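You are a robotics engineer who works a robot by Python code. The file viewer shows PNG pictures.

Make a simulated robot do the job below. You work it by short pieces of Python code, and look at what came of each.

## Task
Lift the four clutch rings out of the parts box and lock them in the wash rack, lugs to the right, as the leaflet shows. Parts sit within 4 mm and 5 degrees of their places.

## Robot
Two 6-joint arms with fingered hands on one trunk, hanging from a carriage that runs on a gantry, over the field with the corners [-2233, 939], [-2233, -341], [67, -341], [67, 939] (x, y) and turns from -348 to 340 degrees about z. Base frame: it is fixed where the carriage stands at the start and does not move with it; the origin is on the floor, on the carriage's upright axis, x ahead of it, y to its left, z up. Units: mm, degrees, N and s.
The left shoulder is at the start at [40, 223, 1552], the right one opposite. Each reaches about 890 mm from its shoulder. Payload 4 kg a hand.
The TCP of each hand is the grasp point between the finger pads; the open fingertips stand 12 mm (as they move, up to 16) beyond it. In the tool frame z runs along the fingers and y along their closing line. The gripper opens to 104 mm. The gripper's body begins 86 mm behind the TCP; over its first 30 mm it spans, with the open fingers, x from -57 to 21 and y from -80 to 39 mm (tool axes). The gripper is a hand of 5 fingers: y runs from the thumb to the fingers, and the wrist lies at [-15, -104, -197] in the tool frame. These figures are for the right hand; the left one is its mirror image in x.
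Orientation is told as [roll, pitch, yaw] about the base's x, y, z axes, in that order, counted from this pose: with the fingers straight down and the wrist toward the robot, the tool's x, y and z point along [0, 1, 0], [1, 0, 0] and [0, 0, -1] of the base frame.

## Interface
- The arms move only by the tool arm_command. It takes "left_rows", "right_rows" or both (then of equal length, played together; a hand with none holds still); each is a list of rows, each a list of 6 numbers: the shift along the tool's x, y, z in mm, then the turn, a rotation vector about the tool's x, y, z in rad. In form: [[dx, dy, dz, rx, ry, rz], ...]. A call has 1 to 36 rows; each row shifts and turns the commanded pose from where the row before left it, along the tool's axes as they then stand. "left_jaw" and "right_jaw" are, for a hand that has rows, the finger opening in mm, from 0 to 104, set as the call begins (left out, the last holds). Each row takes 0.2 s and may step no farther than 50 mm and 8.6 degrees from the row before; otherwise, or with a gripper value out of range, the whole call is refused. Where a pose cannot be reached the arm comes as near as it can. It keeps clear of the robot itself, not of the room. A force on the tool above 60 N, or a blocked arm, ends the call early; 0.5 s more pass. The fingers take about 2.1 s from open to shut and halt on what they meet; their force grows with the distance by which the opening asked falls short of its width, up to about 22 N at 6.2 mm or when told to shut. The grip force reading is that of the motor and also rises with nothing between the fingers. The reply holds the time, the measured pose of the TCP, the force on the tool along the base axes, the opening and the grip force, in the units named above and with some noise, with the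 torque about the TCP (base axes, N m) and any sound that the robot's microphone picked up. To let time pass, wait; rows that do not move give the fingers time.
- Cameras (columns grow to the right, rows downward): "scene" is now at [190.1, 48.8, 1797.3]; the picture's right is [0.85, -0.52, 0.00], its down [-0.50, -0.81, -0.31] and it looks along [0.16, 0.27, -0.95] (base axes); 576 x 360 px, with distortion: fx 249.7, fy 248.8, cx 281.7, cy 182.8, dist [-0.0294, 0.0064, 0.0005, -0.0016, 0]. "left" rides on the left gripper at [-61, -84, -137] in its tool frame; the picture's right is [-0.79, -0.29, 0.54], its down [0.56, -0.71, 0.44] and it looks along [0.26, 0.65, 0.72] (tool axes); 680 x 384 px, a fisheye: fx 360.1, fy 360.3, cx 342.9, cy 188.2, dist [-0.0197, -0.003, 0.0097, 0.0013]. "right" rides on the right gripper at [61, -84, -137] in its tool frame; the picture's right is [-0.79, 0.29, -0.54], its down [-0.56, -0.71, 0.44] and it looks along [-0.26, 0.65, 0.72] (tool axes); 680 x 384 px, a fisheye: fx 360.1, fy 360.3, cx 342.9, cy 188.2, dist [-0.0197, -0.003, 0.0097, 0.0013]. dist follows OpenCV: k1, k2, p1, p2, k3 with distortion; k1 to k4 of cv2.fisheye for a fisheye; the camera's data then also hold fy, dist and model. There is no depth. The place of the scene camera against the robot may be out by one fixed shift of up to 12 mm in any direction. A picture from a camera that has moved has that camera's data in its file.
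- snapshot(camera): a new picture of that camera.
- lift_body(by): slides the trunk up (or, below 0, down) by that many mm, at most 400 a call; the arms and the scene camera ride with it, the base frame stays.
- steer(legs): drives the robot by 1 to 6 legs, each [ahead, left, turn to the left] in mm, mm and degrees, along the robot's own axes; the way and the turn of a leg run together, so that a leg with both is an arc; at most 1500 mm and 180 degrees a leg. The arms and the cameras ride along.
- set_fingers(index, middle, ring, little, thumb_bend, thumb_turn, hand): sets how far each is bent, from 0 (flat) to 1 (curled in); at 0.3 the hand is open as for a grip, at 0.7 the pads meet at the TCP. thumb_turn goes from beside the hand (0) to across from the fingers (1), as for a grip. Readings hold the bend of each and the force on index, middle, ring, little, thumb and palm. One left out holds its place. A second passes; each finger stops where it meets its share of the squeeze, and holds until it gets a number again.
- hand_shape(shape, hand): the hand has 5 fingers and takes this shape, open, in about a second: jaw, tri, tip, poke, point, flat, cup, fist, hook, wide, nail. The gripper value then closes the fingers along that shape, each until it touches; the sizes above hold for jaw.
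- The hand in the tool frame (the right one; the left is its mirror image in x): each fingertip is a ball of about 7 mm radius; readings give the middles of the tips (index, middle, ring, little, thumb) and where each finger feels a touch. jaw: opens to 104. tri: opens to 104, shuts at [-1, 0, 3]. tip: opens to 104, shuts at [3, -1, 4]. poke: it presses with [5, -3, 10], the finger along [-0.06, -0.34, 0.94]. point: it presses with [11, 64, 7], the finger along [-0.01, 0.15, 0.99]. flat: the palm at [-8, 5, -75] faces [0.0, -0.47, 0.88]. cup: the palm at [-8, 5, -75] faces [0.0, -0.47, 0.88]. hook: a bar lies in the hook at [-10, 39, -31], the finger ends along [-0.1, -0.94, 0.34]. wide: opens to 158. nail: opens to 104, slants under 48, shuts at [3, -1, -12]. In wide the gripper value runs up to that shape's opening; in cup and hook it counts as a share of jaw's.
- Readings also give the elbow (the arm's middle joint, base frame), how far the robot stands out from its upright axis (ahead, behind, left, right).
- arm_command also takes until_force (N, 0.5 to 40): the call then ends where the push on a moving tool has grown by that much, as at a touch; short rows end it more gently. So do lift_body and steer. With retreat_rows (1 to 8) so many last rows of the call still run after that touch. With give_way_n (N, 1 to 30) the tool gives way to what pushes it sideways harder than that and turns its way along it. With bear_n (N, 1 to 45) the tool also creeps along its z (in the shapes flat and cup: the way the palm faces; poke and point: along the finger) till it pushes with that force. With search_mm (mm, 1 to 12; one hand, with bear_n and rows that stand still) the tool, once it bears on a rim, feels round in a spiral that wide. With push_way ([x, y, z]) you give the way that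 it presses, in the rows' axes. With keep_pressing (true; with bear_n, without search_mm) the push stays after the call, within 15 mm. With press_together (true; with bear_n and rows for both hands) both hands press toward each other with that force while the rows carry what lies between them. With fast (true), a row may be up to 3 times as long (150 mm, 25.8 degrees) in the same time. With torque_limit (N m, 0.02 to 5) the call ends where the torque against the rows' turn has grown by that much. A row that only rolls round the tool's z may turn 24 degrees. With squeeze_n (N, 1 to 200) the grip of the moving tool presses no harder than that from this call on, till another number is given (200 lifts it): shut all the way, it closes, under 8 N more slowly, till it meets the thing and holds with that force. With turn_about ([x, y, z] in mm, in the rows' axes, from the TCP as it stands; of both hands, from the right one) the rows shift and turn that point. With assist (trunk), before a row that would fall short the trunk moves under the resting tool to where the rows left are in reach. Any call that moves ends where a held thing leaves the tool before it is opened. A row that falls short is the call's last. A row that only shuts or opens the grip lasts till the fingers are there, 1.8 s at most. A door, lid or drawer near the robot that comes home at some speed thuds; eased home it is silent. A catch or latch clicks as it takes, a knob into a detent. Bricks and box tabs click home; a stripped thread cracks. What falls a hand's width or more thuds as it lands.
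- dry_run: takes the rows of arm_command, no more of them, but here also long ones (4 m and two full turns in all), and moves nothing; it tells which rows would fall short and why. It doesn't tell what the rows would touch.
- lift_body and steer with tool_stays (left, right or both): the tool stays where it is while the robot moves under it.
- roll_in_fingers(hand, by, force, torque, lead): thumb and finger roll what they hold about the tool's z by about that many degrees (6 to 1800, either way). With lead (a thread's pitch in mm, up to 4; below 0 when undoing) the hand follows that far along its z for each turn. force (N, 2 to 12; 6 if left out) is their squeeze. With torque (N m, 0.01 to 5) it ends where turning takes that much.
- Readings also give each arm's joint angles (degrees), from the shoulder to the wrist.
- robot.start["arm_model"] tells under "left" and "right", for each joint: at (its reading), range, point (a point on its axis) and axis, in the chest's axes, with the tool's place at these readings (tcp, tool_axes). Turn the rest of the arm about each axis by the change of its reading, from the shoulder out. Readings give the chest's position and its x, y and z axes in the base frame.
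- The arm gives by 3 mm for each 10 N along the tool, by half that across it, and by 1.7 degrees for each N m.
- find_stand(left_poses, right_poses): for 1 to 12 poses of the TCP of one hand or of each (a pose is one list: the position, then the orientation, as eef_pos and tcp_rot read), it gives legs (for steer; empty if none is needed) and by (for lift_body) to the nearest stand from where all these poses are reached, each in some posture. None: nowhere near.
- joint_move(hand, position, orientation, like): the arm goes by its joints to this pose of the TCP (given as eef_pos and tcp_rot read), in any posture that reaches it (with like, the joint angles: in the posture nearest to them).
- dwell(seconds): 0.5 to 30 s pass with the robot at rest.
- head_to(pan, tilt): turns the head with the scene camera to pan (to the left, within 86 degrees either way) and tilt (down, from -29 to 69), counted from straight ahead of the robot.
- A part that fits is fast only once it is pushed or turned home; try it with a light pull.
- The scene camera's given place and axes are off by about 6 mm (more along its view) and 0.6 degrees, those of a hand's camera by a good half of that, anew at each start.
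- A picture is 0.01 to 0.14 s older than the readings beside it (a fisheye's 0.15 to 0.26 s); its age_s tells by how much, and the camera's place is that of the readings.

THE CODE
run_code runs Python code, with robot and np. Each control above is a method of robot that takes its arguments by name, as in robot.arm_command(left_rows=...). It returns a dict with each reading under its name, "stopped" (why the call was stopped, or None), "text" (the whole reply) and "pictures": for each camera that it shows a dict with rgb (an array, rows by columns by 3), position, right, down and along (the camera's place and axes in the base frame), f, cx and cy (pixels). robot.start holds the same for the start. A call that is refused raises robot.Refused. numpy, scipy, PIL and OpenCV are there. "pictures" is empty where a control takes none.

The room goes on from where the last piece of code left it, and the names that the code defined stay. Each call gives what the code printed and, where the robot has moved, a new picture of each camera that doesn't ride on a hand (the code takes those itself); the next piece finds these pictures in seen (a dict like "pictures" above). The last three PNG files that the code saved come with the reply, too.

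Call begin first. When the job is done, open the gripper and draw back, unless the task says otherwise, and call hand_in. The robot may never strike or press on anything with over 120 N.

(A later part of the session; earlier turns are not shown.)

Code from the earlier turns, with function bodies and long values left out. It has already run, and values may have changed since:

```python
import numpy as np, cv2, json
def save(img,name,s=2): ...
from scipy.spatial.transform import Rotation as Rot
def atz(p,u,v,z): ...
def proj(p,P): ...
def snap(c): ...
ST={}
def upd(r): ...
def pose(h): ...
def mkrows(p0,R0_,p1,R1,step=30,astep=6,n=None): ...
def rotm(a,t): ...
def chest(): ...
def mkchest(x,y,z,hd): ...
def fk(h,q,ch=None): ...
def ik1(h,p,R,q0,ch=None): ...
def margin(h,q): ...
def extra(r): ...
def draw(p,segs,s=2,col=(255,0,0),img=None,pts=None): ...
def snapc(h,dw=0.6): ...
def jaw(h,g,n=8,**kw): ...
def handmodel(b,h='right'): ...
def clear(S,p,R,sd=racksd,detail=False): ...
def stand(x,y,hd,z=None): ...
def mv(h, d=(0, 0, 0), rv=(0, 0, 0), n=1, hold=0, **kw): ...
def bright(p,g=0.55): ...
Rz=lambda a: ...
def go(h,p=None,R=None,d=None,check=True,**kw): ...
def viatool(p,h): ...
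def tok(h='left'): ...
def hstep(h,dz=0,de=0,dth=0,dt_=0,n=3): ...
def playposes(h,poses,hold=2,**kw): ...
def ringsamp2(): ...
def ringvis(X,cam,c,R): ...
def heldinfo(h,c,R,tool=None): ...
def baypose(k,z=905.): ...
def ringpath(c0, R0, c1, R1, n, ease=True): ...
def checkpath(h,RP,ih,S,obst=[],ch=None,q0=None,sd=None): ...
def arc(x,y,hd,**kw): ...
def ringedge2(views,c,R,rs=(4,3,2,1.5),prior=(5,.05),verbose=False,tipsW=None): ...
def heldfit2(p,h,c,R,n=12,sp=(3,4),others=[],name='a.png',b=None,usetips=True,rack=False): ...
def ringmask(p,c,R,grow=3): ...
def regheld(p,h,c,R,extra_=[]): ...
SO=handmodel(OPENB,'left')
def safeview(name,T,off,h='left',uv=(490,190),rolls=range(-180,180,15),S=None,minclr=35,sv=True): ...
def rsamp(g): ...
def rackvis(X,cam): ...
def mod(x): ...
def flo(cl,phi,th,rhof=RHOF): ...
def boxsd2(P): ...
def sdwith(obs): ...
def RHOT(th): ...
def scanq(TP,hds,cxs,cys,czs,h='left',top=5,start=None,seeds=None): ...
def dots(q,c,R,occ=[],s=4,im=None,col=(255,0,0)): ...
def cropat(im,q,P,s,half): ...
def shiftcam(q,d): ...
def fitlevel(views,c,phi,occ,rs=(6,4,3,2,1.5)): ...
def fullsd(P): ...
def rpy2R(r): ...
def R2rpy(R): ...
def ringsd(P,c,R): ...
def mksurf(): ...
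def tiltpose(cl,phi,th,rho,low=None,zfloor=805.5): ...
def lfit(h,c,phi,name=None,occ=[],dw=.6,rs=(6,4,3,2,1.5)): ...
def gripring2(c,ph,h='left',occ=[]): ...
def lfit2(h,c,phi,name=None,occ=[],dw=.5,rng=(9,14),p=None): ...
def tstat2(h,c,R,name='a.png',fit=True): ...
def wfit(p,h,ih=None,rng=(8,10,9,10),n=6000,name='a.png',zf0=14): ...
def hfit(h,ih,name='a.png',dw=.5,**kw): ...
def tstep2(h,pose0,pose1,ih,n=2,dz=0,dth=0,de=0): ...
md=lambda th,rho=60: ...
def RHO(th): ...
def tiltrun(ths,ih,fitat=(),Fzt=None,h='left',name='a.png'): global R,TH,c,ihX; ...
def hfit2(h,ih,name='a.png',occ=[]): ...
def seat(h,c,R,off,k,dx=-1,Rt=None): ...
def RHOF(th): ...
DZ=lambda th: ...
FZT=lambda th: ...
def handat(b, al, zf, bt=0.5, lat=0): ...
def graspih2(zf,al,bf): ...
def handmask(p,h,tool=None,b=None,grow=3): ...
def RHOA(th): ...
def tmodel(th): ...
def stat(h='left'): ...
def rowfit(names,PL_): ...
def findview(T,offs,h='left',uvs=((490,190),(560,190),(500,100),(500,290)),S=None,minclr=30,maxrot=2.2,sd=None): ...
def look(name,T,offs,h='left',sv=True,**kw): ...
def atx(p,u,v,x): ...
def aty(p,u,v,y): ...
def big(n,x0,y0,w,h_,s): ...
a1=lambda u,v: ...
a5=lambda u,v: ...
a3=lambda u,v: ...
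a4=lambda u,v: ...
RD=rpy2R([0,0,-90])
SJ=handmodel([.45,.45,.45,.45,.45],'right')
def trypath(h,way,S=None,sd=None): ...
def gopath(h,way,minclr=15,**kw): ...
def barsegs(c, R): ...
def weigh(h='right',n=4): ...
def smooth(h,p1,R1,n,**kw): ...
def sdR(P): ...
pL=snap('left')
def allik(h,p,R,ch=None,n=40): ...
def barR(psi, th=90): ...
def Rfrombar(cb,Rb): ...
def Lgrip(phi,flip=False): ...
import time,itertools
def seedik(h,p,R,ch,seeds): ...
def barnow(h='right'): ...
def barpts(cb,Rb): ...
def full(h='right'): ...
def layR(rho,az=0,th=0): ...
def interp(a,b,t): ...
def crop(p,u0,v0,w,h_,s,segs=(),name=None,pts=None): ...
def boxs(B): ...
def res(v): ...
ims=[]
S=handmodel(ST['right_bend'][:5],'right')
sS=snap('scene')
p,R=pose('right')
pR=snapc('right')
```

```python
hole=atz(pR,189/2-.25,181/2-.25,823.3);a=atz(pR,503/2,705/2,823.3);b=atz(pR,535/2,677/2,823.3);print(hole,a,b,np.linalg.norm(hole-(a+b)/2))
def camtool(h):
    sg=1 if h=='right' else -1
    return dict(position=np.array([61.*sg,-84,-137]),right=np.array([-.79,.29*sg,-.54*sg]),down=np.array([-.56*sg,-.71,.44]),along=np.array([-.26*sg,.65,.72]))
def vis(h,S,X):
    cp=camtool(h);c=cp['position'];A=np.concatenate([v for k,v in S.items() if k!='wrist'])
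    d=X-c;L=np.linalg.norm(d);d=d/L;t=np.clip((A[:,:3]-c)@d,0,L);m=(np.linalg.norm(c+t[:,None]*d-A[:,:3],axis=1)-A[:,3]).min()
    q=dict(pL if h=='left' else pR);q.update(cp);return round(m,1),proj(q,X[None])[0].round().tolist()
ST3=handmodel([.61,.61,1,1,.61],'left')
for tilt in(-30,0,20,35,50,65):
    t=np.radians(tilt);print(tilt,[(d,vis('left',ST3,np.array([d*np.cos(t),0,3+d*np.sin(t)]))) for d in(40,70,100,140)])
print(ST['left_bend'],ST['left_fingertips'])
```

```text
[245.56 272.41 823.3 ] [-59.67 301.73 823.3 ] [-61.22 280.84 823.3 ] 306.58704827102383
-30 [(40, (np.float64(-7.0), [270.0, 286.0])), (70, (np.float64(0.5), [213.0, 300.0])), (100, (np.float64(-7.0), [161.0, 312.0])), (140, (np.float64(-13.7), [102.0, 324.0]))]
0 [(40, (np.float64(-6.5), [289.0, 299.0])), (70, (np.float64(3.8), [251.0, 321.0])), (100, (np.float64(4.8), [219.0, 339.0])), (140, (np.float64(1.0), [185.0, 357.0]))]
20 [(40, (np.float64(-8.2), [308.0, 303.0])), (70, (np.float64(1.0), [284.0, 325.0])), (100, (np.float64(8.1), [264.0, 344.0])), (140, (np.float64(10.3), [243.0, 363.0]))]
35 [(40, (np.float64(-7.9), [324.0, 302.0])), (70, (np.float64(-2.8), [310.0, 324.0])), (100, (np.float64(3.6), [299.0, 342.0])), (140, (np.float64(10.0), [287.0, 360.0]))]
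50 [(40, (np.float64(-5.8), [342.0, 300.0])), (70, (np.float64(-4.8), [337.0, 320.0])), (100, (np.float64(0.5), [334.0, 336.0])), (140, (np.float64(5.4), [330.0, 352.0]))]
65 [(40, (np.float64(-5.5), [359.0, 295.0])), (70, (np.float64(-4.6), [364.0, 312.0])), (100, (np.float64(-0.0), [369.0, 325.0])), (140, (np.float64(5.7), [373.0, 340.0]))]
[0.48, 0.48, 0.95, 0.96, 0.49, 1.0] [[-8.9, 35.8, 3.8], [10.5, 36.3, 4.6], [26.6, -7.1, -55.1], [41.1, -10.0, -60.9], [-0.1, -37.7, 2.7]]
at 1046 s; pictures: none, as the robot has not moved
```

```python
cB=np.array([-60.4,291.3,819.4]);ang=np.degrees(np.arctan2(hole[1]-291.3,hole[0]+60.4));RBs=Rz(ang);print(ang)
XL,XR=208,-28
def two(cb,Rb): return (cb+Rb@[XL,0,2.5],Rb@RD),(cb+Rb@[XR,0,4],Rb@RD)
def scan2(bars,hds,cxs,cys,czs,top=8):
    out=[]
    for hd,cx,cy,cz in itertools.product(hds,cxs,cys,czs):
        ch=mkchest(cx,cy,cz,hd);ms=[];qq=[]
        for cb,Rb in bars:
            L,R_=two(cb,Rb);a=seedik('left',*L,ch,[[0,0,0,80,0,-70,0]]);b=seedik('right',*R_,ch,[[0,0,0,80,0,-70,0]])
            if a is None or b is None: break
            ms+=[a[0],b[0]];qq.append((a[1].round().astype(int).tolist(),b[1].round().astype(int).tolist()))
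        else: out.append((round(min(ms),1),hd,cx,cy,cz,qq))
    out.sort(key=lambda t:-t[0])
    for o in out[:top]: print(*o)
    return out
_=scan2([(cB,RBs),(cB+[0,0,88],np.eye(3))],(-90,-84),(10,35,60),(680,760,840),(1420,1500,1560))
print()
_=scan2([(np.array([-400,118.5,907.2]),np.eye(3)),(np.array([-315,118.5,907.2]),np.eye(3))],(-90,-80,-70),(-420,-380,-340,-300,-265),(560,640,720),(1480,1560,1620))
```

```text
-3.5331040881964353
4.8 -90 35 840 1500 [([25, -13, 0, 26, -37, -18, 30], [20, -13, 0, 34, -43, -22, 40]), ([13, -18, 0, 65, -25, -42, 11], [12, -17, 0, 66, -23, -43, 10])]
3.3 -90 10 840 1500 [([24, -11, 0, 31, -27, -20, 20], [21, -15, 0, 30, -51, -21, 48]), ([12, -16, 0, 67, -21, -44, 9], [13, -20, 0, 64, -27, -42, 13])]
2.4 -90 60 840 1500 [([27, -14, 0, 20, -50, -16, 43], [19, -11, 0, 37, -35, -23, 32]), ([13, -21, 0, 62, -29, -41, 14], [12, -15, 0, 68, -19, -44, 8])]
1.4 -90 35 680 1560 [([-1, -14, 0, 48, -45, -13, 32], [-4, -13, 0, 49, -60, -14, 53]), ([-12, -22, 0, 80, -27, -32, 7], [-12, -21, 0, 82, -25, -33, 5])]
0.9 -90 35 840 1420 [([16, -17, 0, 60, -21, -40, 7], [12, -17, 0, 64, -28, -41, 17]), ([11, -22, 0, 82, -24, -57, 4], [11, -21, 0, 83, -22, -58, 3])]
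0.8 -90 35 760 1500 [([6, -16, 0, 56, -26, -27, 13], [3, -16, 0, 58, -35, -27, 26]), ([-2, -22, 0, 82, -25, -44, 4], [-2, -21, 0, 83, -23, -45, 3])]
0.8 -84 10 680 1560 [([2, -15, 0, 46, -31, -13, 14], [-6, -12, 0, 51, -67, -16, 65]), ([-10, -22, 0, 79, -22, -33, -3], [-15, -20, 0, 82, -31, -32, 16])]
-1.9 -90 10 760 1560 [([15, -9, 0, 25, -62, -7, 56], [13, -11, 0, 26, -86, -13, 84]), ([1, -16, 0, 69, -23, -34, 10], [1, -20, 0, 66, -31, -32, 15])]

5.0 -90 -265 560 1620 [([4, -18, 0, 45, -56, -18, 44], [1, -11, 0, 57, -25, -22, 16]), ([1, -12, 0, 56, -26, -22, 18], [3, -18, 0, 47, -53, -19, 41])]
4.9 -80 -340 560 1620 [([8, -18, 0, 45, -32, -18, 14], [-3, -12, 0, 57, -44, -22, 42]), ([8, -10, 0, 52, -8, -23, -6], [2, -18, 0, 45, -69, -22, 65])]
4.5 -70 -420 560 1620 [([16, -16, 0, 38, -11, -19, -11], [-3, -13, 0, 55, -60, -26, 64]), ([20, -9, 0, 37, 9, -23, -27], [5, -19, 0, 40, -78, -28, 83])]
4.3 -70 -420 640 1560 [([27, -18, 0, 32, -16, -24, -4], [4, -13, 0, 63, -40, -37, 43]), ([32, -11, 0, 29, 2, -26, -19], [12, -19, 0, 48, -57, -35, 59])]
3.6 -80 -340 640 1560 [([17, -19, 0, 45, -27, -28, 10], [6, -12, 0, 63, -30, -35, 27]), ([18, -12, 0, 50, -9, -32, -4], [10, -19, 0, 51, -48, -32, 42])]
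3.4 -90 -265 640 1560 [([12, -20, 0, 49, -39, -29, 27], [10, -12, 0, 59, -19, -34, 11]), ([10, -12, 0, 59, -20, -33, 12], [12, -19, 0, 51, -37, -30, 25])]
3.4 -70 -380 560 1620 [([15, -20, 0, 35, -24, -16, 0], [-6, -10, 0, 60, -51, -25, 57]), ([18, -12, 0, 39, 0, -22, -20], [1, -16, 0, 48, -70, -27, 73])]
3.3 -90 -300 560 1620 [([2, -16, 0, 50, -42, -19, 31], [2, -14, 0, 53, -35, -21, 25]), ([1, -8, 0, 59, -17, -23, 11], [5, -20, 0, 41, -67, -18, 55])]
at 1046 s; pictures: none, as the robot has not moved
```

```python
XL,XR=224,-29
RRb=rotm([0,1,0],np.radians(-22))@RD;print(RRb@[-15,-104,-197])
def two(cb,Rb): return (cb+Rb@[XL,0,2.5],Rb@RD),(cb+Rb@([XR,0,0]-RRb@[0,0,4]),Rb@RRb)
_=scan2([(cB,RBs),(cB+[0,0,88],np.eye(3))],(-90,-84),(-20,10,35),(680,740,800),(1420,1480,1540))
print()
_=scan2([(np.array([-400,118.5,907.2]),np.eye(3)),(np.array([-325,118.5,907.2]),np.eye(3))],(-90,-80),(-400,-360,-320,-290),(520,580,640),(1480,1560,1620))
```

```text
[-87.71 104.   177.04]
8.0 -90 -20 800 1540 [([20, -7, 0, 29, -21, -13, 15], [19, -12, 0, 34, 17, -14, -4]), ([6, -10, 0, 69, -14, -39, 6], [7, -15, 0, 68, 8, -38, 0])]
7.3 -90 10 740 1540 [([7, -11, 0, 49, -23, -19, 13], [4, -10, 0, 56, 18, -22, -6]), ([-4, -16, 0, 79, -19, -39, 5], [-3, -13, 0, 82, 12, -42, -4])]
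6.8 -90 10 800 1480 [([11, -12, 0, 56, -16, -32, 6], [8, -11, 0, 63, 10, -32, 2]), ([4, -16, 0, 82, -18, -50, 3], [4, -13, 0, 84, 8, -51, 1])]
6.8 -84 -20 740 1540 [([11, -12, 0, 45, -15, -19, 1], [1, -10, 0, 58, 10, -19, 5]), ([-1, -16, 0, 77, -15, -40, -3], [-6, -13, 0, 84, 8, -39, 3])]
6.5 -90 -20 740 1540 [([6, -8, 0, 51, -14, -21, 6], [5, -13, 0, 53, 12, -20, -3]), ([-4, -12, 0, 81, -14, -40, 3], [-3, -17, 0, 80, 8, -40, -3])]
5.8 -90 -20 800 1480 [([11, -9, 0, 58, -11, -33, 2], [9, -14, 0, 60, 5, -30, 4]), ([4, -12, 0, 83, -13, -51, 2], [5, -17, 0, 82, 4, -50, 1])]
5.7 -84 -20 800 1480 [([16, -13, 0, 51, -12, -31, -2], [5, -10, 0, 66, 5, -31, 10]), ([8, -17, 0, 78, -15, -49, -3], [1, -12, 0, 87, 5, -49, 7])]
5.5 -84 -20 680 1540 [([-1, -12, 0, 60, -11, -23, -5], [-9, -12, 0, 68, 10, -20, 2]), ([-10, -18, 0, 87, -13, -40, -8], [-16, -15, 0, 93, 8, -39, 0])]

8.4 -90 -290 580 1620 [([6, -15, 0, 46, -42, -19, 33], [6, -5, 0, 58, 28, -28, -15]), ([5, -8, 0, 54, -19, -22, 13], [7, -13, 0, 53, 16, -23, -8])]
8.4 -80 -360 580 1620 [([12, -15, 0, 42, -23, -19, 8], [0, -7, 0, 62, 15, -23, 3]), ([13, -8, 0, 46, -3, -23, -9], [4, -15, 0, 53, -3, -16, 15])]
7.0 -90 -320 580 1620 [([5, -12, 0, 50, -32, -20, 23], [6, -8, 0, 57, 24, -27, -12]), ([5, -5, 0, 56, -11, -23, 8], [8, -16, 0, 49, 10, -20, -4])]
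6.8 -90 -290 640 1560 [([11, -16, 0, 54, -29, -31, 18], [11, -6, 0, 63, 21, -37, -6]), ([10, -9, 0, 61, -14, -34, 8], [12, -14, 0, 59, 9, -33, 0])]
6.8 -90 -290 640 1620 [([21, -11, 0, 23, -62, -13, 58], [20, -4, 0, 39, 35, -24, -20]), ([18, -7, 0, 34, -25, -16, 22], [23, -11, 0, 31, 23, -16, -12])]
6.8 -80 -360 640 1560 [([17, -16, 0, 48, -19, -30, 3], [5, -6, 0, 69, 10, -33, 9]), ([18, -9, 0, 51, -5, -33, -7], [8, -14, 0, 61, -3, -29, 16])]
6.5 -90 -290 520 1620 [([-5, -17, 0, 59, -38, -20, 25], [-5, -6, 0, 70, 27, -30, -15]), ([-6, -9, 0, 66, -17, -24, 10], [-4, -14, 0, 66, 16, -26, -10])]
6.1 -90 -320 640 1560 [([11, -13, 0, 57, -23, -32, 14], [11, -9, 0, 62, 16, -36, -4]), ([10, -6, 0, 62, -9, -35, 5], [13, -17, 0, 55, 4, -30, 3])]
at 1046 s; pictures: none, as the robot has not moved
```

```python
print(ST['robot x, y, heading'],ST['chest position'],pose('left')[0],pose('right')[0])
# right hand first to a place that stays clear while the carriage turns
ch=chest();A=ch[1];c0=ch[0]
def ride(p,x,y,hd): return Rz(hd-ST['robot x, y, heading'][2])@(p-c0*[1,1,0])+[x,y,0]
for t in np.linspace(0,1,6):
    a=(58.8-58.8*t,799-20*t,-40-50*t);print(ride(pose('left')[0],*a).round(),ride(pose('right')[0],*a).round(),ride(np.array(ST['right_elbow']),*a).round())
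```

```text
[58.8, 798.8, -40.0] [61.4, 798.9, 1462.0] [ 579.5  795.7 1094.3] [ -20.   289.  1000.7]
[ 577.  796. 1094.] [ -23.  289. 1001.] [-347.  471. 1329.]
[ 557.  702. 1094.] [-122.  307. 1001.] [-409.  542. 1329.]
[ 521.  611. 1094.] [-216.  340. 1001.] [-458.  621. 1329.]
[ 471.  525. 1094.] [-302.  386. 1001.] [-492.  706. 1329.]
[ 407.  448. 1094.] [-378.  445. 1001.] [-510.  792. 1329.]
[ 331.  380. 1094.] [-443.  514. 1001.] [-512.  879. 1329.]
at 1046 s; pictures: none, as the robot has not moved
```

```python
arc(0,780,-90);stand(0,780,-90,1500)
robot.head_to(pan=0,tilt=60)
L,R_=two(cB,RBs)
for h,(p,R) in(('left',L),('right',R_)):
    print(trypath(h,[(p+[0,0,110],R),(p,R)],SO if h=='left' else SJ))
    p0,R0_=pose(h);rows=mkrows(p0,R0_,p+[0,0,110],R,100,20)+mkrows(p+[0,0,110],R,p,R,40)
    print(robot.dry_run(**{h+'_rows':rows})['text'])
```

```text
[] None [-0.7, 777.3, -89.3] 1048.6
[] None
[] None
[2.1, 779.7, -90.1] [2.7, 779.8, 1499.3]
left pos [331.5, 380.8, 1130.6] rot [0.2, 10.1, -105.3] F [0.3, -0.1, -0.3] M [-0.03, 0.01, -0.02] gap 56.7 gf 0.2 J [-3.1, 28.9, 0.0, 130.7, 31.6, -95.2, 5.5] stopped None
right pos [-440.7, 513.7, 1038.1] rot [0.0, 0.0, -120.2] F [0.3, 0.0, 0.1] M [0.03, 0.02, 0.0] gap 51.8 gf 0.1 J [-55.2, 56.3, 0.0, 126.3, -10.6, -52.5, 88.6] stopped None
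clr 9.6 err 0.0 jump 9 margin -7.4 [  9. -11.   0.  56. -16. -28.   6.]
(np.float64(9.61557539555617), np.False_)
left hand would fall short: row 3, 4, 5, 6 (row 3: the arm would meet the robot's body; short by 54.0 mm and 3.0 degrees; another posture of the arm reaches the last pose; with assist the robot looks for a place from which the rows are in reach)
left fingertips at the last pose, as now bent (base frame): [[152.0, 241.0, 818.0], [171.0, 240.0, 818.0], [189.0, 282.0, 877.0], [205.0, 284.0, 883.0], [165.0, 314.0, 819.0]]
clr 4.9 err 0.0 jump 20 margin -9.5 [  6. -12.   0.  61.  11. -29.   0.]
(np.float64(4.918763334312644), np.False_)
right hand would fall short: row 5, 6, 7, 8 (row 5: the arm would meet the robot's body; short by 88.0 mm and 7.0 degrees; another posture of the arm reaches the last pose; with assist the robot looks for a place from which the rows are in reach)
right fingertips at the last pose, as now bent (base frame): [[-84.0, 260.0, 823.0], [-102.0, 261.0, 816.0], [-120.0, 262.0, 812.0], [-145.0, 263.0, 816.0], [-89.0, 326.0, 821.0]]
at 1053 s; pictures: scene
```

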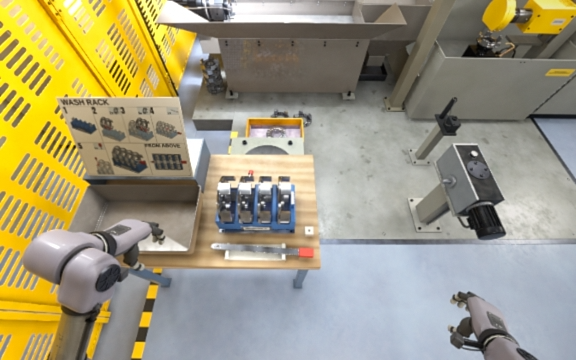

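```python
import re
def reach(h,way):
    pp,RR=pose(h);rows=[]
    for p,R in way: rows+=mkrows(pp,RR,p,R,150,25);pp,RR=p,R
    t=robot.dry_run(**{h+'_rows':rows})['text'];return 'fall short' not in t,t
for h in('right',):
  for j4 in(40,75,110):
    s=[]
    for j1 in(-20,0,15,30,45,60):
        lo,hi=-23,15
        for k in range(5):
            m=(lo+hi)/2;a=fk(h,[j1,25,0,j4,0,-50,0])[:2];b=fk(h,[j1,m,0,j4,0,-50,0])[:2]
            ok,t=reach(h,[a,b])
            if ok: hi=m
            else: lo=m
        s.append((j1,round(hi,1)))
    print(h,j4,s)
```

```text
right 40 [(-20, -11.1), (0, -11.1), (15, -11.1), (30, -14.7), (45, -19.4), (60, -21.8)]
right 75 [(-20, -11.1), (0, -11.1), (15, -11.1), (30, -15.9), (45, -20.6), (60, 15)]
right 110 [(-20, -11.1), (0, -11.1), (15, -11.1), (30, 15), (45, 15), (60, 15)]
at 1053 s; pictures: scene
```

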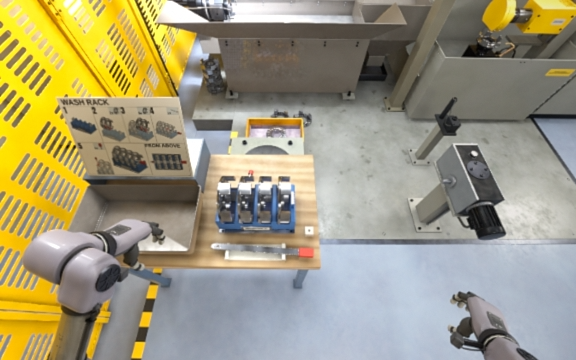

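```python
def gq(h,q): return min(margin(h,q)+3,(q[1]-np.interp(q[0],[15,30,45],[-11.1,-14.7,-19.4])),(q[3]-20)/2,(abs(q[5])-10)/1.5)
def seedik(h,p,R,ch,seeds):
    b=None
    for q0 in seeds:
        q,e=ik1(h,p,R,np.array(q0,float),ch)
        if e<1 and q[5]<0:
            g=gq(h,q)
            if b is None or g>b[0]: b=(g,q)
    return b
for tr,tl in((22,0),(30,0),(30,10),(35,15)):
    RRb=rotm([0,1,0],np.radians(-tr))@RD;RLb=rotm([0,1,0],np.radians(tl))@RD
    def two(cb,Rb): return (cb+Rb@([XL,0,-1.5]-RLb@[0,0,4]),Rb@RLb),(cb+Rb@([XR,0,0]-RRb@[0,0,4]),Rb@RRb)
    print(tr,tl);_=scan2([(cB,RBs),(cB+[0,-9,0],np.eye(3))],(-90,),(-20,0,20),(760,820,880,930),(1250,1320,1390,1460,1530),top=4)
```

```text
22 0
3.4 -90 20 930 1390 [([34, -11, 0, 39, -16, -37, 9], [28, -9, 0, 50, 10, -40, 7]), ([32, -12, 0, 41, -20, -38, 15], [33, -8, 0, 45, 15, -39, 1])]
3.2 -90 0 930 1390 [([33, -10, 0, 41, -12, -38, 6], [29, -11, 0, 49, 7, -38, 9]), ([32, -10, 0, 43, -17, -39, 12], [33, -10, 0, 43, 12, -38, 3])]
2.5 -90 0 880 1460 [([28, -9, 0, 36, -16, -27, 10], [24, -11, 0, 44, 10, -28, 5]), ([26, -10, 0, 37, -21, -28, 17], [28, -10, 0, 38, 17, -28, -3])]
2.4 -90 20 880 1460 [([28, -11, 0, 34, -20, -26, 14], [23, -9, 0, 45, 13, -30, 2]), ([27, -12, 0, 35, -26, -27, 21], [28, -8, 0, 39, 20, -30, -5])]
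30 0
5.1 -90 0 930 1390 [([33, -10, 0, 41, -12, -38, 6], [29, -8, 0, 49, 21, -39, 3]), ([32, -10, 0, 43, -17, -39, 12], [34, -7, 0, 42, 27, -38, -4])]
4.3 -90 -20 930 1390 [([33, -8, 0, 42, -9, -39, 4], [29, -10, 0, 48, 19, -37, 5]), ([32, -8, 0, 44, -13, -39, 10], [34, -9, 0, 40, 25, -37, -2])]
4.0 -90 -20 880 1460 [([27, -8, 0, 37, -11, -28, 6], [25, -10, 0, 42, 26, -28, -4]), ([26, -8, 0, 39, -17, -29, 13], [31, -8, 0, 33, 35, -28, -14])]
4.0 -90 0 880 1460 [([28, -9, 0, 36, -16, -27, 10], [25, -8, 0, 43, 29, -30, -6]), ([26, -10, 0, 37, -21, -28, 17], [30, -6, 0, 35, 37, -30, -15])]
30 10
6.3 -90 20 930 1390 [([34, -8, 0, 42, 3, -39, 1], [29, -6, 0, 50, 24, -40, 2]), ([32, -9, 0, 45, -2, -39, 6], [34, -5, 0, 43, 30, -40, -5])]
6.2 -90 0 930 1390 [([34, -6, 0, 43, 6, -40, -2], [29, -8, 0, 49, 21, -39, 3]), ([32, -7, 0, 46, 1, -40, 4], [34, -7, 0, 42, 27, -38, -4])]
5.8 -90 0 880 1460 [([28, -6, 0, 39, 8, -31, -5], [25, -8, 0, 43, 29, -30, -6]), ([26, -7, 0, 41, 2, -30, 3], [30, -6, 0, 35, 37, -30, -15])]
5.1 -90 20 880 1460 [([29, -8, 0, 38, 4, -29, -2], [24, -6, 0, 44, 32, -31, -8]), ([26, -9, 0, 40, -1, -29, 6], [30, -4, 0, 36, 39, -31, -17])]
35 15
8.2 -90 0 930 1390 [([34, -5, 0, 43, 15, -41, -5], [29, -6, 0, 48, 31, -39, -1]), ([32, -5, 0, 47, 10, -41, 1], [35, -5, 0, 39, 38, -38, -9])]
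8.0 -90 20 930 1390 [([34, -6, 0, 42, 12, -40, -3], [29, -4, 0, 49, 34, -40, -2]), ([32, -7, 0, 46, 7, -40, 3], [35, -3, 0, 40, 40, -40, -10])]
6.3 -90 -20 930 1390 [([34, -3, 0, 43, 17, -42, -7], [30, -8, 0, 47, 28, -37, 0]), ([32, -3, 0, 47, 13, -42, -1], [35, -7, 0, 38, 35, -37, -8])]
6.0 -90 20 930 1320 [([30, -7, 0, 62, 8, -55, 1], [25, -5, 0, 68, 25, -52, 8]), ([29, -8, 0, 64, 4, -55, 5], [29, -4, 0, 62, 29, -53, 3])]
at 1053 s; pictures: none, as the robot has not moved
```

```python
RRb=rotm([0,1,0],np.radians(-31))@RD;RLb=rotm([0,1,0],np.radians(10))@RD
def two(cb,Rb): return (cb+Rb@([XL,0,-1.2]-RLb@[0,0,4]),Rb@RLb),(cb+Rb@([XR,0,.5]-RRb@[0,0,4]),Rb@RRb)
stand(8,925,-90,1470)
upd(robot.hand_shape(shape='tri',hand='right'));jaw('right',58,n=3);jaw('left',48,n=3)
L,R_=two(cB,RBs)
for h,(p,R) in(('left',L),('right',R_)):
    way=[(p+[0,0,150]+np.array([60,0,0])*(1 if h=='left' else -1),R),(p+[0,0,90],R)]
    print(trypath(h,way,SO if h=='left' else SJ),reach(h,way))
print(ST['right_fingertips'],ST['left_fingertips'])
```

```text
[] None
[] None
[6.8, 927.1, -90.1] [8.0, 925.7, 1471.6]
left pos [336.4, 524.9, 1100.5] rot [0.2, 10.1, -105.3] F [-0.6, 0.3, -0.1] M [-0.01, -0.01, 0.0] gap 56.7 gf 0.0 J [-3.1, 28.9, 0.0, 130.8, 31.7, -95.2, 5.6] stopped None
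right pos [-435.2, 658.6, 1008.3] rot [0.0, 0.0, -120.2] F [-0.2, 0.4, 0.2] M [0.01, 0.02, -0.01] gap 51.8 gf 0.0 J [-55.3, 56.4, 0.0, 126.3, -10.7, -52.5, 88.8] stopped None
clr 11.2 err 0.0 jump 9 margin 4.0 [ 32.  -7.   0.  48.   4. -43.  -0.]
(np.float64(11.22649548159416), np.True_) (True, 'every row is in reach\nleft fingertips at the last pose, as now bent (base frame): [[154.0, 247.0, 910.0], [172.0, 246.0, 907.0], [200.0, 283.0, 962.0], [218.0, 285.0, 966.0], [166.0, 310.0, 910.0]]')
clr 66.7 err 0.0 jump 17 margin 3.9 [ 27.  -7.   0.  54.  23. -42.   3.]
(np.float64(66.73840153266492), np.True_) (True, 'every row is in reach\nright fingertips at the last pose, as now bent (base frame): [[-84.0, 257.0, 915.0], [-101.0, 258.0, 906.0], [-142.0, 304.0, 948.0], [-159.0, 308.0, 946.0], [-88.0, 330.0, 911.0]]')
[[9.1, 35.8, 4.2], [-10.2, 35.9, 3.5], [-26.5, -7.1, -54.6], [-42.2, -10.6, -62.2], [0.5, -36.7, 2.8]] [[-7.9, 31.1, 3.5], [9.4, 31.3, 4.2], [26.6, -7.1, -55.1], [42.1, -9.5, -62.5], [0.5, -32.0, 2.6]]
at 1060 s; pictures: scene
```

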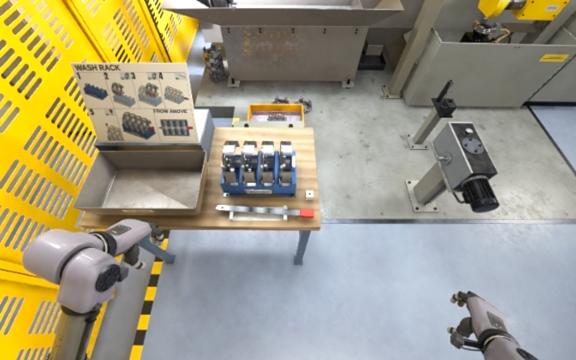

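```python
jaw('left',42,n=2)
SL=handmodel(ST['left_bend'][:5],'left');SR=handmodel(ST['right_bend'][:5],'right')
print([clear(SL,L[0]+[0,0,z],L[1],fullsd,True) for z in(0,45,90)])
for h,(p,R) in(('left',L),('right',R_)):
    way=[(p+[0,25,140]+np.array([60,0,0])*(1 if h=='left' else -1),R),(p+[0,0,90],R)]
    gopath(h,way,minclr=10,S=SL if h=='left' else SR)
pL=snapc('left');pR=snapc('right',0)
save(draw(pL,barsegs(cB,RBs),2),'l.png',1);save(draw(bright(pR),barsegs(cB,RBs),2),'r.png',1)
```

```text
[{'index': 12.6, 'middle': 9.5, 'ring': 32.4, 'little': 40.4, 'thumb': 11.9, 'palm': 37.4, 'wrist': 91.5}, {'index': 19.2, 'middle': 13.4, 'ring': 33.6, 'little': 42.8, 'thumb': 56.9, 'palm': 41.2, 'wrist': 110.8}, {'index': 23.9, 'middle': 16.2, 'ring': 39.8, 'little': 49.6, 'thumb': 89.4, 'palm': 59.5, 'wrist': 131.7}]
clr 16.2 err 0.0 jump 9 margin 4.0 [ 32.  -7.   0.  48.   4. -43.  -0.]
left pos [164.5, 279.5, 912.8] rot [-10.1, 0.1, -93.2] F [0.1, -0.9, 0.1] M [0.02, -0.02, 0.04] gap 41.7 gf 0.0 J [31.5, -7.5, 0.0, 48.9, 3.7, -43.5, 0.1] stopped None
clr 68.5 err 0.0 jump 18 margin 4.0 [ 27.  -7.   0.  54.  23. -42.   3.]
right pos [-93.0, 294.6, 911.6] rot [30.9, 0.1, -93.5] F [0.2, 0.0, -0.6] M [0.04, -0.03, 0.0] gap 59.4 gf 0.2 J [26.6, -7.3, 0.0, 54.9, 22.7, -42.1, 3.5] stopped None
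at 1070 s; pictures: scene, l.png, r.png
```

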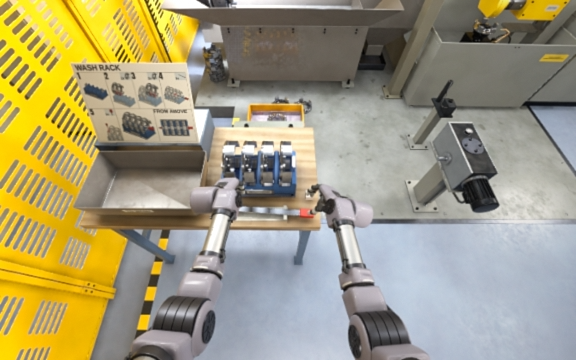

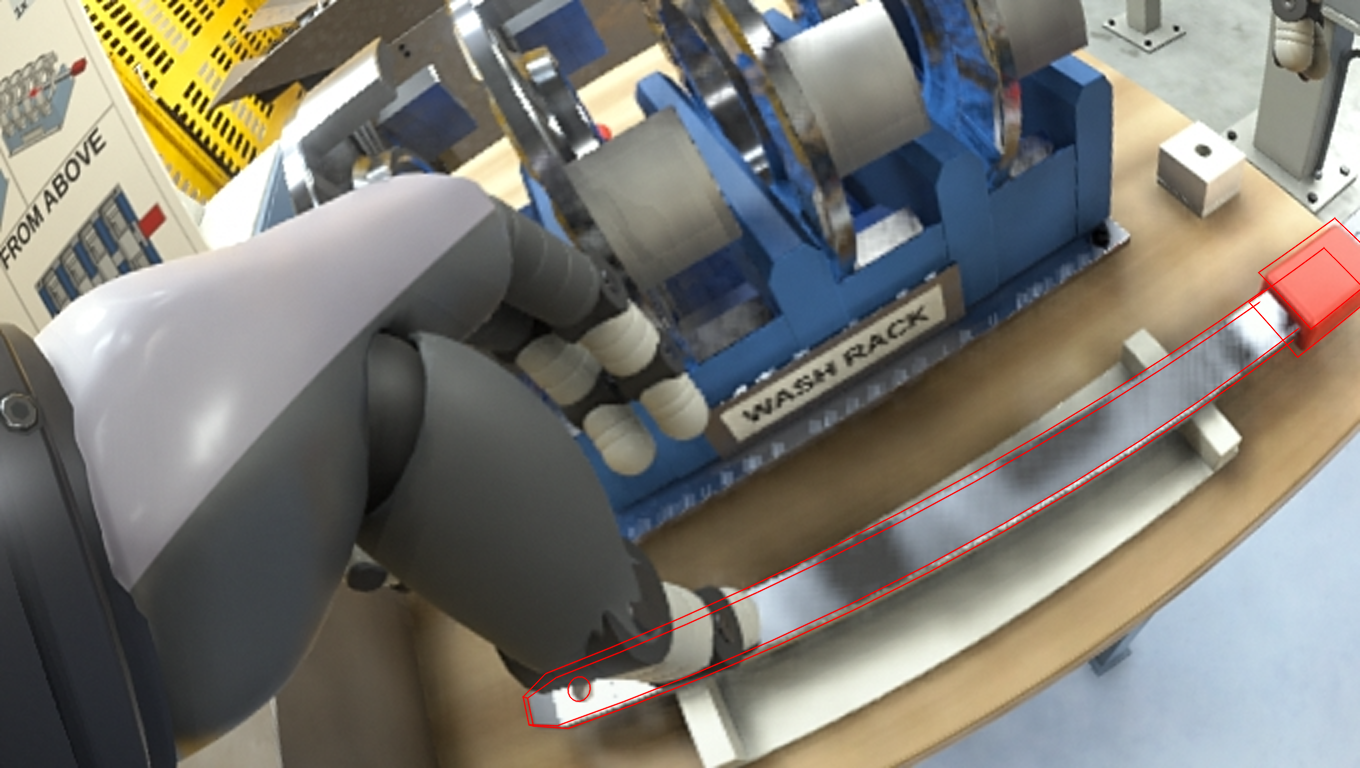

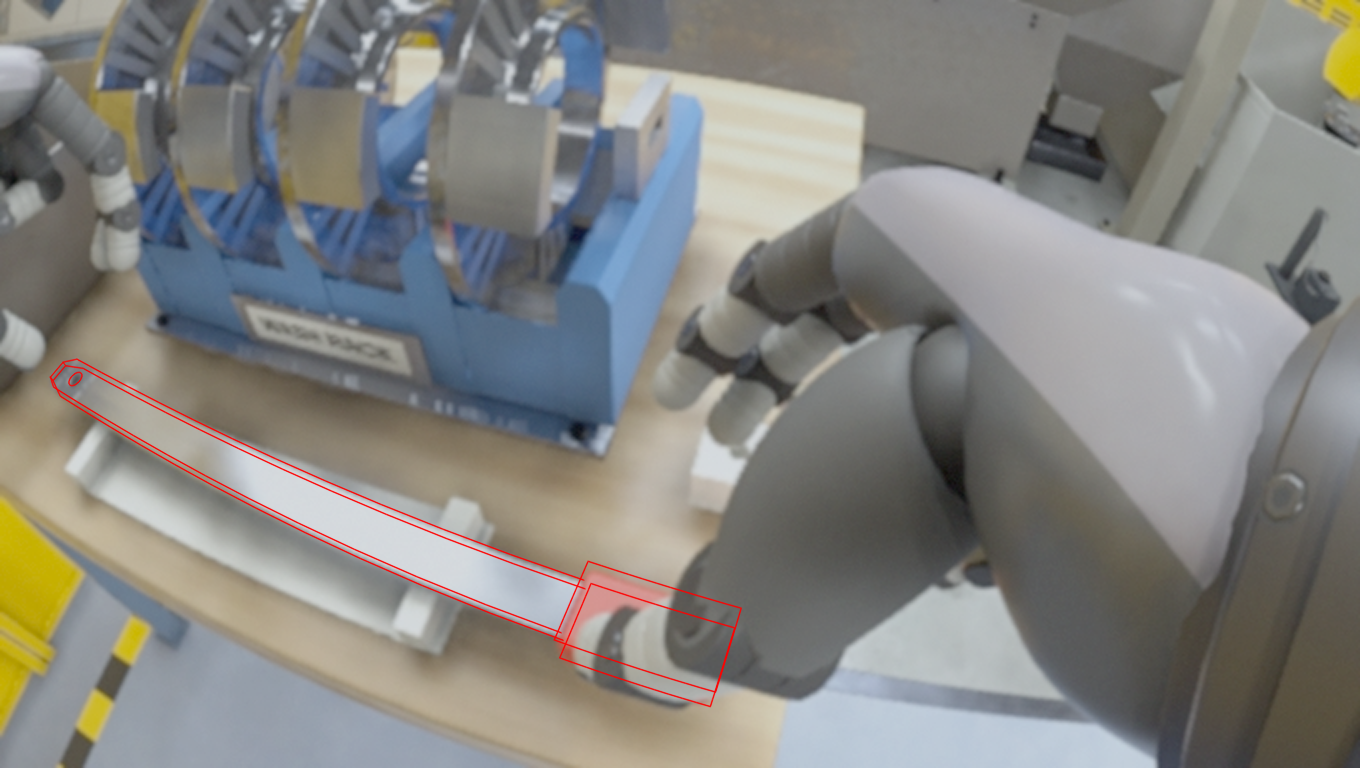

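```python
def both(L=None,R=None,n=None,hold=1,step=20,astep=3,**kw):
    a={};T={'left':L,'right':R}
    if n is None: n=max(len(mkrows(*pose(h),*T[h],step,astep)) for h in T if T[h] is not None)
    for h in T:
        if T[h] is not None: a[h+'_rows']=mkrows(*pose(h),np.array(T[h][0],float),T[h][1],n=n)+[[0.]*6]*hold
    r=upd(robot.arm_command(**a,**kw));x=extra(r)
    if x or r['stopped']: print(x,r['stopped'])
    return r
def avgpose(h,n=4):
    P=[];Q=[]
    for i in range(n):
        r=upd(robot.dwell(seconds=.5));P.append(pose(h)[0]);Q.append(pose(h)[1])
    return np.mean(P,0),Rot.from_matrix(np.array(Q)).mean().as_matrix()
print(L[0],R_[0])
r=upd(robot.lift_body(by=-75.));print(r['stopped']);upd(robot.dwell(seconds=.6));print(pose('left')[0]-L[0],pose('right')[0]-R_[0])
both(L,R_,n=5,until_force=4);upd(robot.dwell(seconds=.6));print(pose('left')[0]-L[0],pose('right')[0]-R_[0])
pL=snapc('left');pR=snapc('right',0);full('left');full('right')
save(draw(pL,barsegs(cB,RBs),2),'l.png',1);save(draw(bright(pR),barsegs(cB,RBs),2),'r.png',1)
```

```text
[163.87 277.45 822.14] [-91.4  293.21 823.33]
None
[-0.87  1.45 15.26] [-0.3   1.29 14.77]
[ 2.03 -0.45 -0.84] [-1.9  -1.31  0.37]
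{'eef_pos': [166.0, 276.9, 821.3], 'tcp_rot': [-10.1, 0.1, -93.6], 'contact_force': [0.1, 0.5, 0.0], 'moment': [-0.02, -0.03, 0.0], 'finger_gap': 41.7, 'bend': [0.54, 0.54, 0.95, 0.96, 0.55, 1.0], 'finger forces': [0.0, 0.1, 0.1, 0.1, 0.0, 0.0], 'joint angles': [33.3, -7.0, 0.0, 43.0, 5.1, -39.5, -1.3], 'touch': [None, [10.1, 60.5, -17.4], None, None, None]}
{'eef_pos': [-93.2, 292.0, 823.7], 'tcp_rot': [31.0, 0.1, -93.5], 'contact_force': [-0.7, 0.8, 0.5], 'moment': [0.01, 0.01, 0.02], 'finger_gap': 59.4, 'bend': [0.48, 0.48, 0.95, 0.96, 0.46, 1.0], 'finger forces': [0.0, 0.1, 0.1, 0.0, 0.0, 0.0], 'joint angles': [28.5, -7.0, 0.0, 49.4, 24.8, -38.7, 1.2], 'touch': [[13.2, 32.1, 6.5], None, None, None, None]}
at 1075 s; pictures: scene, l.png, r.png
```

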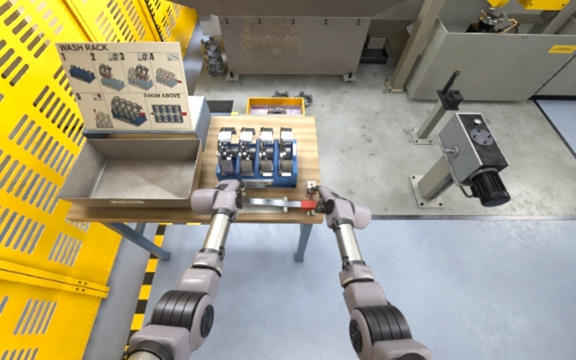

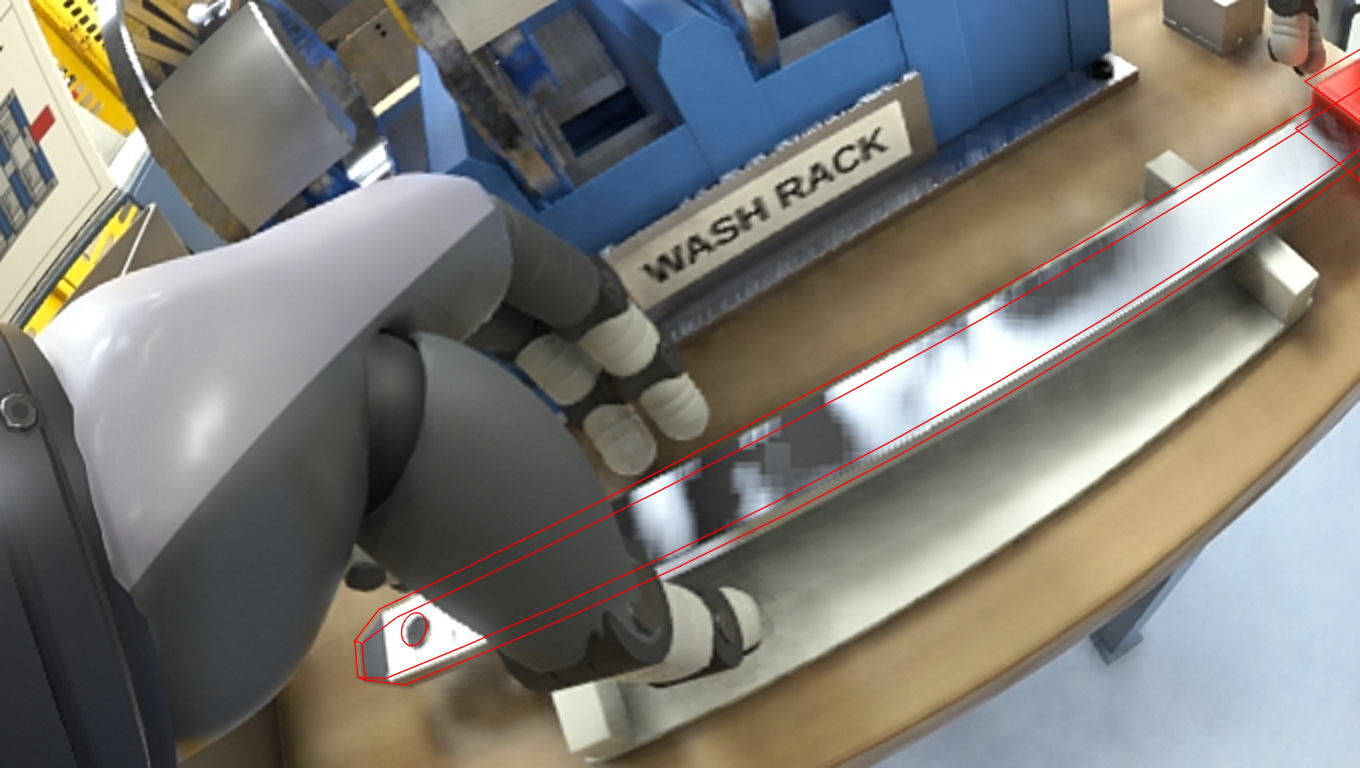

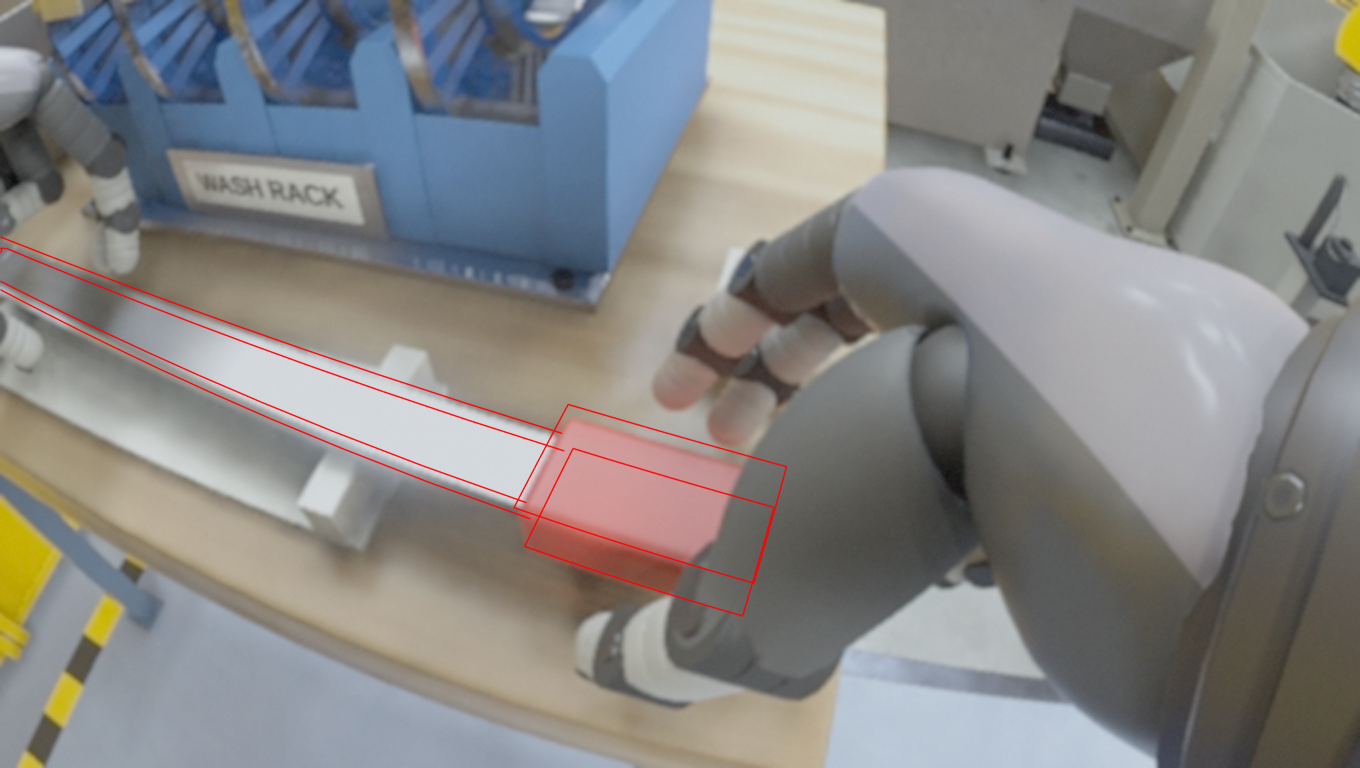

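```python
z0=pose('left')[0][2]
for k in range(14):
    mv('left',(0,0,-1.0 if k else -4.),n=1,hold=3)
    print(pose('left')[0].round(1),ST['left_mean force'],ST['left_finger forces'])
    if ST['left_mean force'][2]>2.0: break
```

```text
[163.9 276.5 819.5] [0.03, -0.09, -0.26] [0.1, 0.0, 0.0, 0.0, 0.0, 0.0]
[163.4 276.3 816.6] [-0.15, 0.11, 0.12] [0.0, 0.1, 0.1, 0.1, 0.0, 0.0]
[164.7 277.1 815.4] [-0.01, 0.29, 1.58] [0.0, 0.0, 0.0, 0.1, 0.7, 0.1]
[165.1 277.  816.4] [0.02, 0.62, 3.7] [0.0, 0.0, 0.1, 0.0, 3.6, 0.0]
at 1079 s; pictures: scene
```

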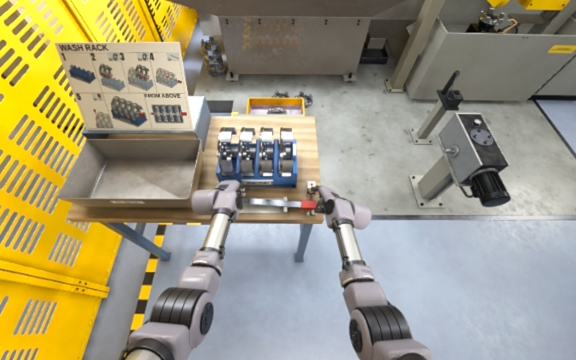

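```python
mv('left',(0,0,8.5),n=2,hold=2);pL2=snapc('left');pR2=snapc('right',0);print(pL2['tool'][0])
p,R=pL2['tool'];tips=np.array(ST['left_fingertips'])[[0,1,4]]@R.T+p;print(tips.round(1))
def ball(c,r,cam):
    d=c-np.array(cam['position']);d/=np.linalg.norm(d);a=np.cross(d,[0,0,1]);a/=np.linalg.norm(a);b=np.cross(d,a);t=np.radians(np.arange(0,361,15))
    return c+r*(np.outer(np.cos(t),a)+np.outer(np.sin(t),b))
crop(pL2,150,160,300,224,4,barsegs(cB,RBs)+[ball(t,7,pL2) for t in tips],name='a.png')
crop(pL2,560,60,120,130,7,[[(x,y,z),(x,y,z2)] for x in(-1,) for y in(257,313) for z,z2 in((803,815.5),)],name='b.png')
crop(bright(pR2),0,60,120,140,7,barsegs(cB,RBs)+[ball(t,7,pR2) for t in tips],name='c.png');
```

```text
[163.7 278.5 823. ]
[[153.1 251.1 820.6]
 [170.7 249.9 816.9]
 [165.1 306.9 819.7]]
at 1080 s; pictures: scene, a.png, b.png, c.png
```

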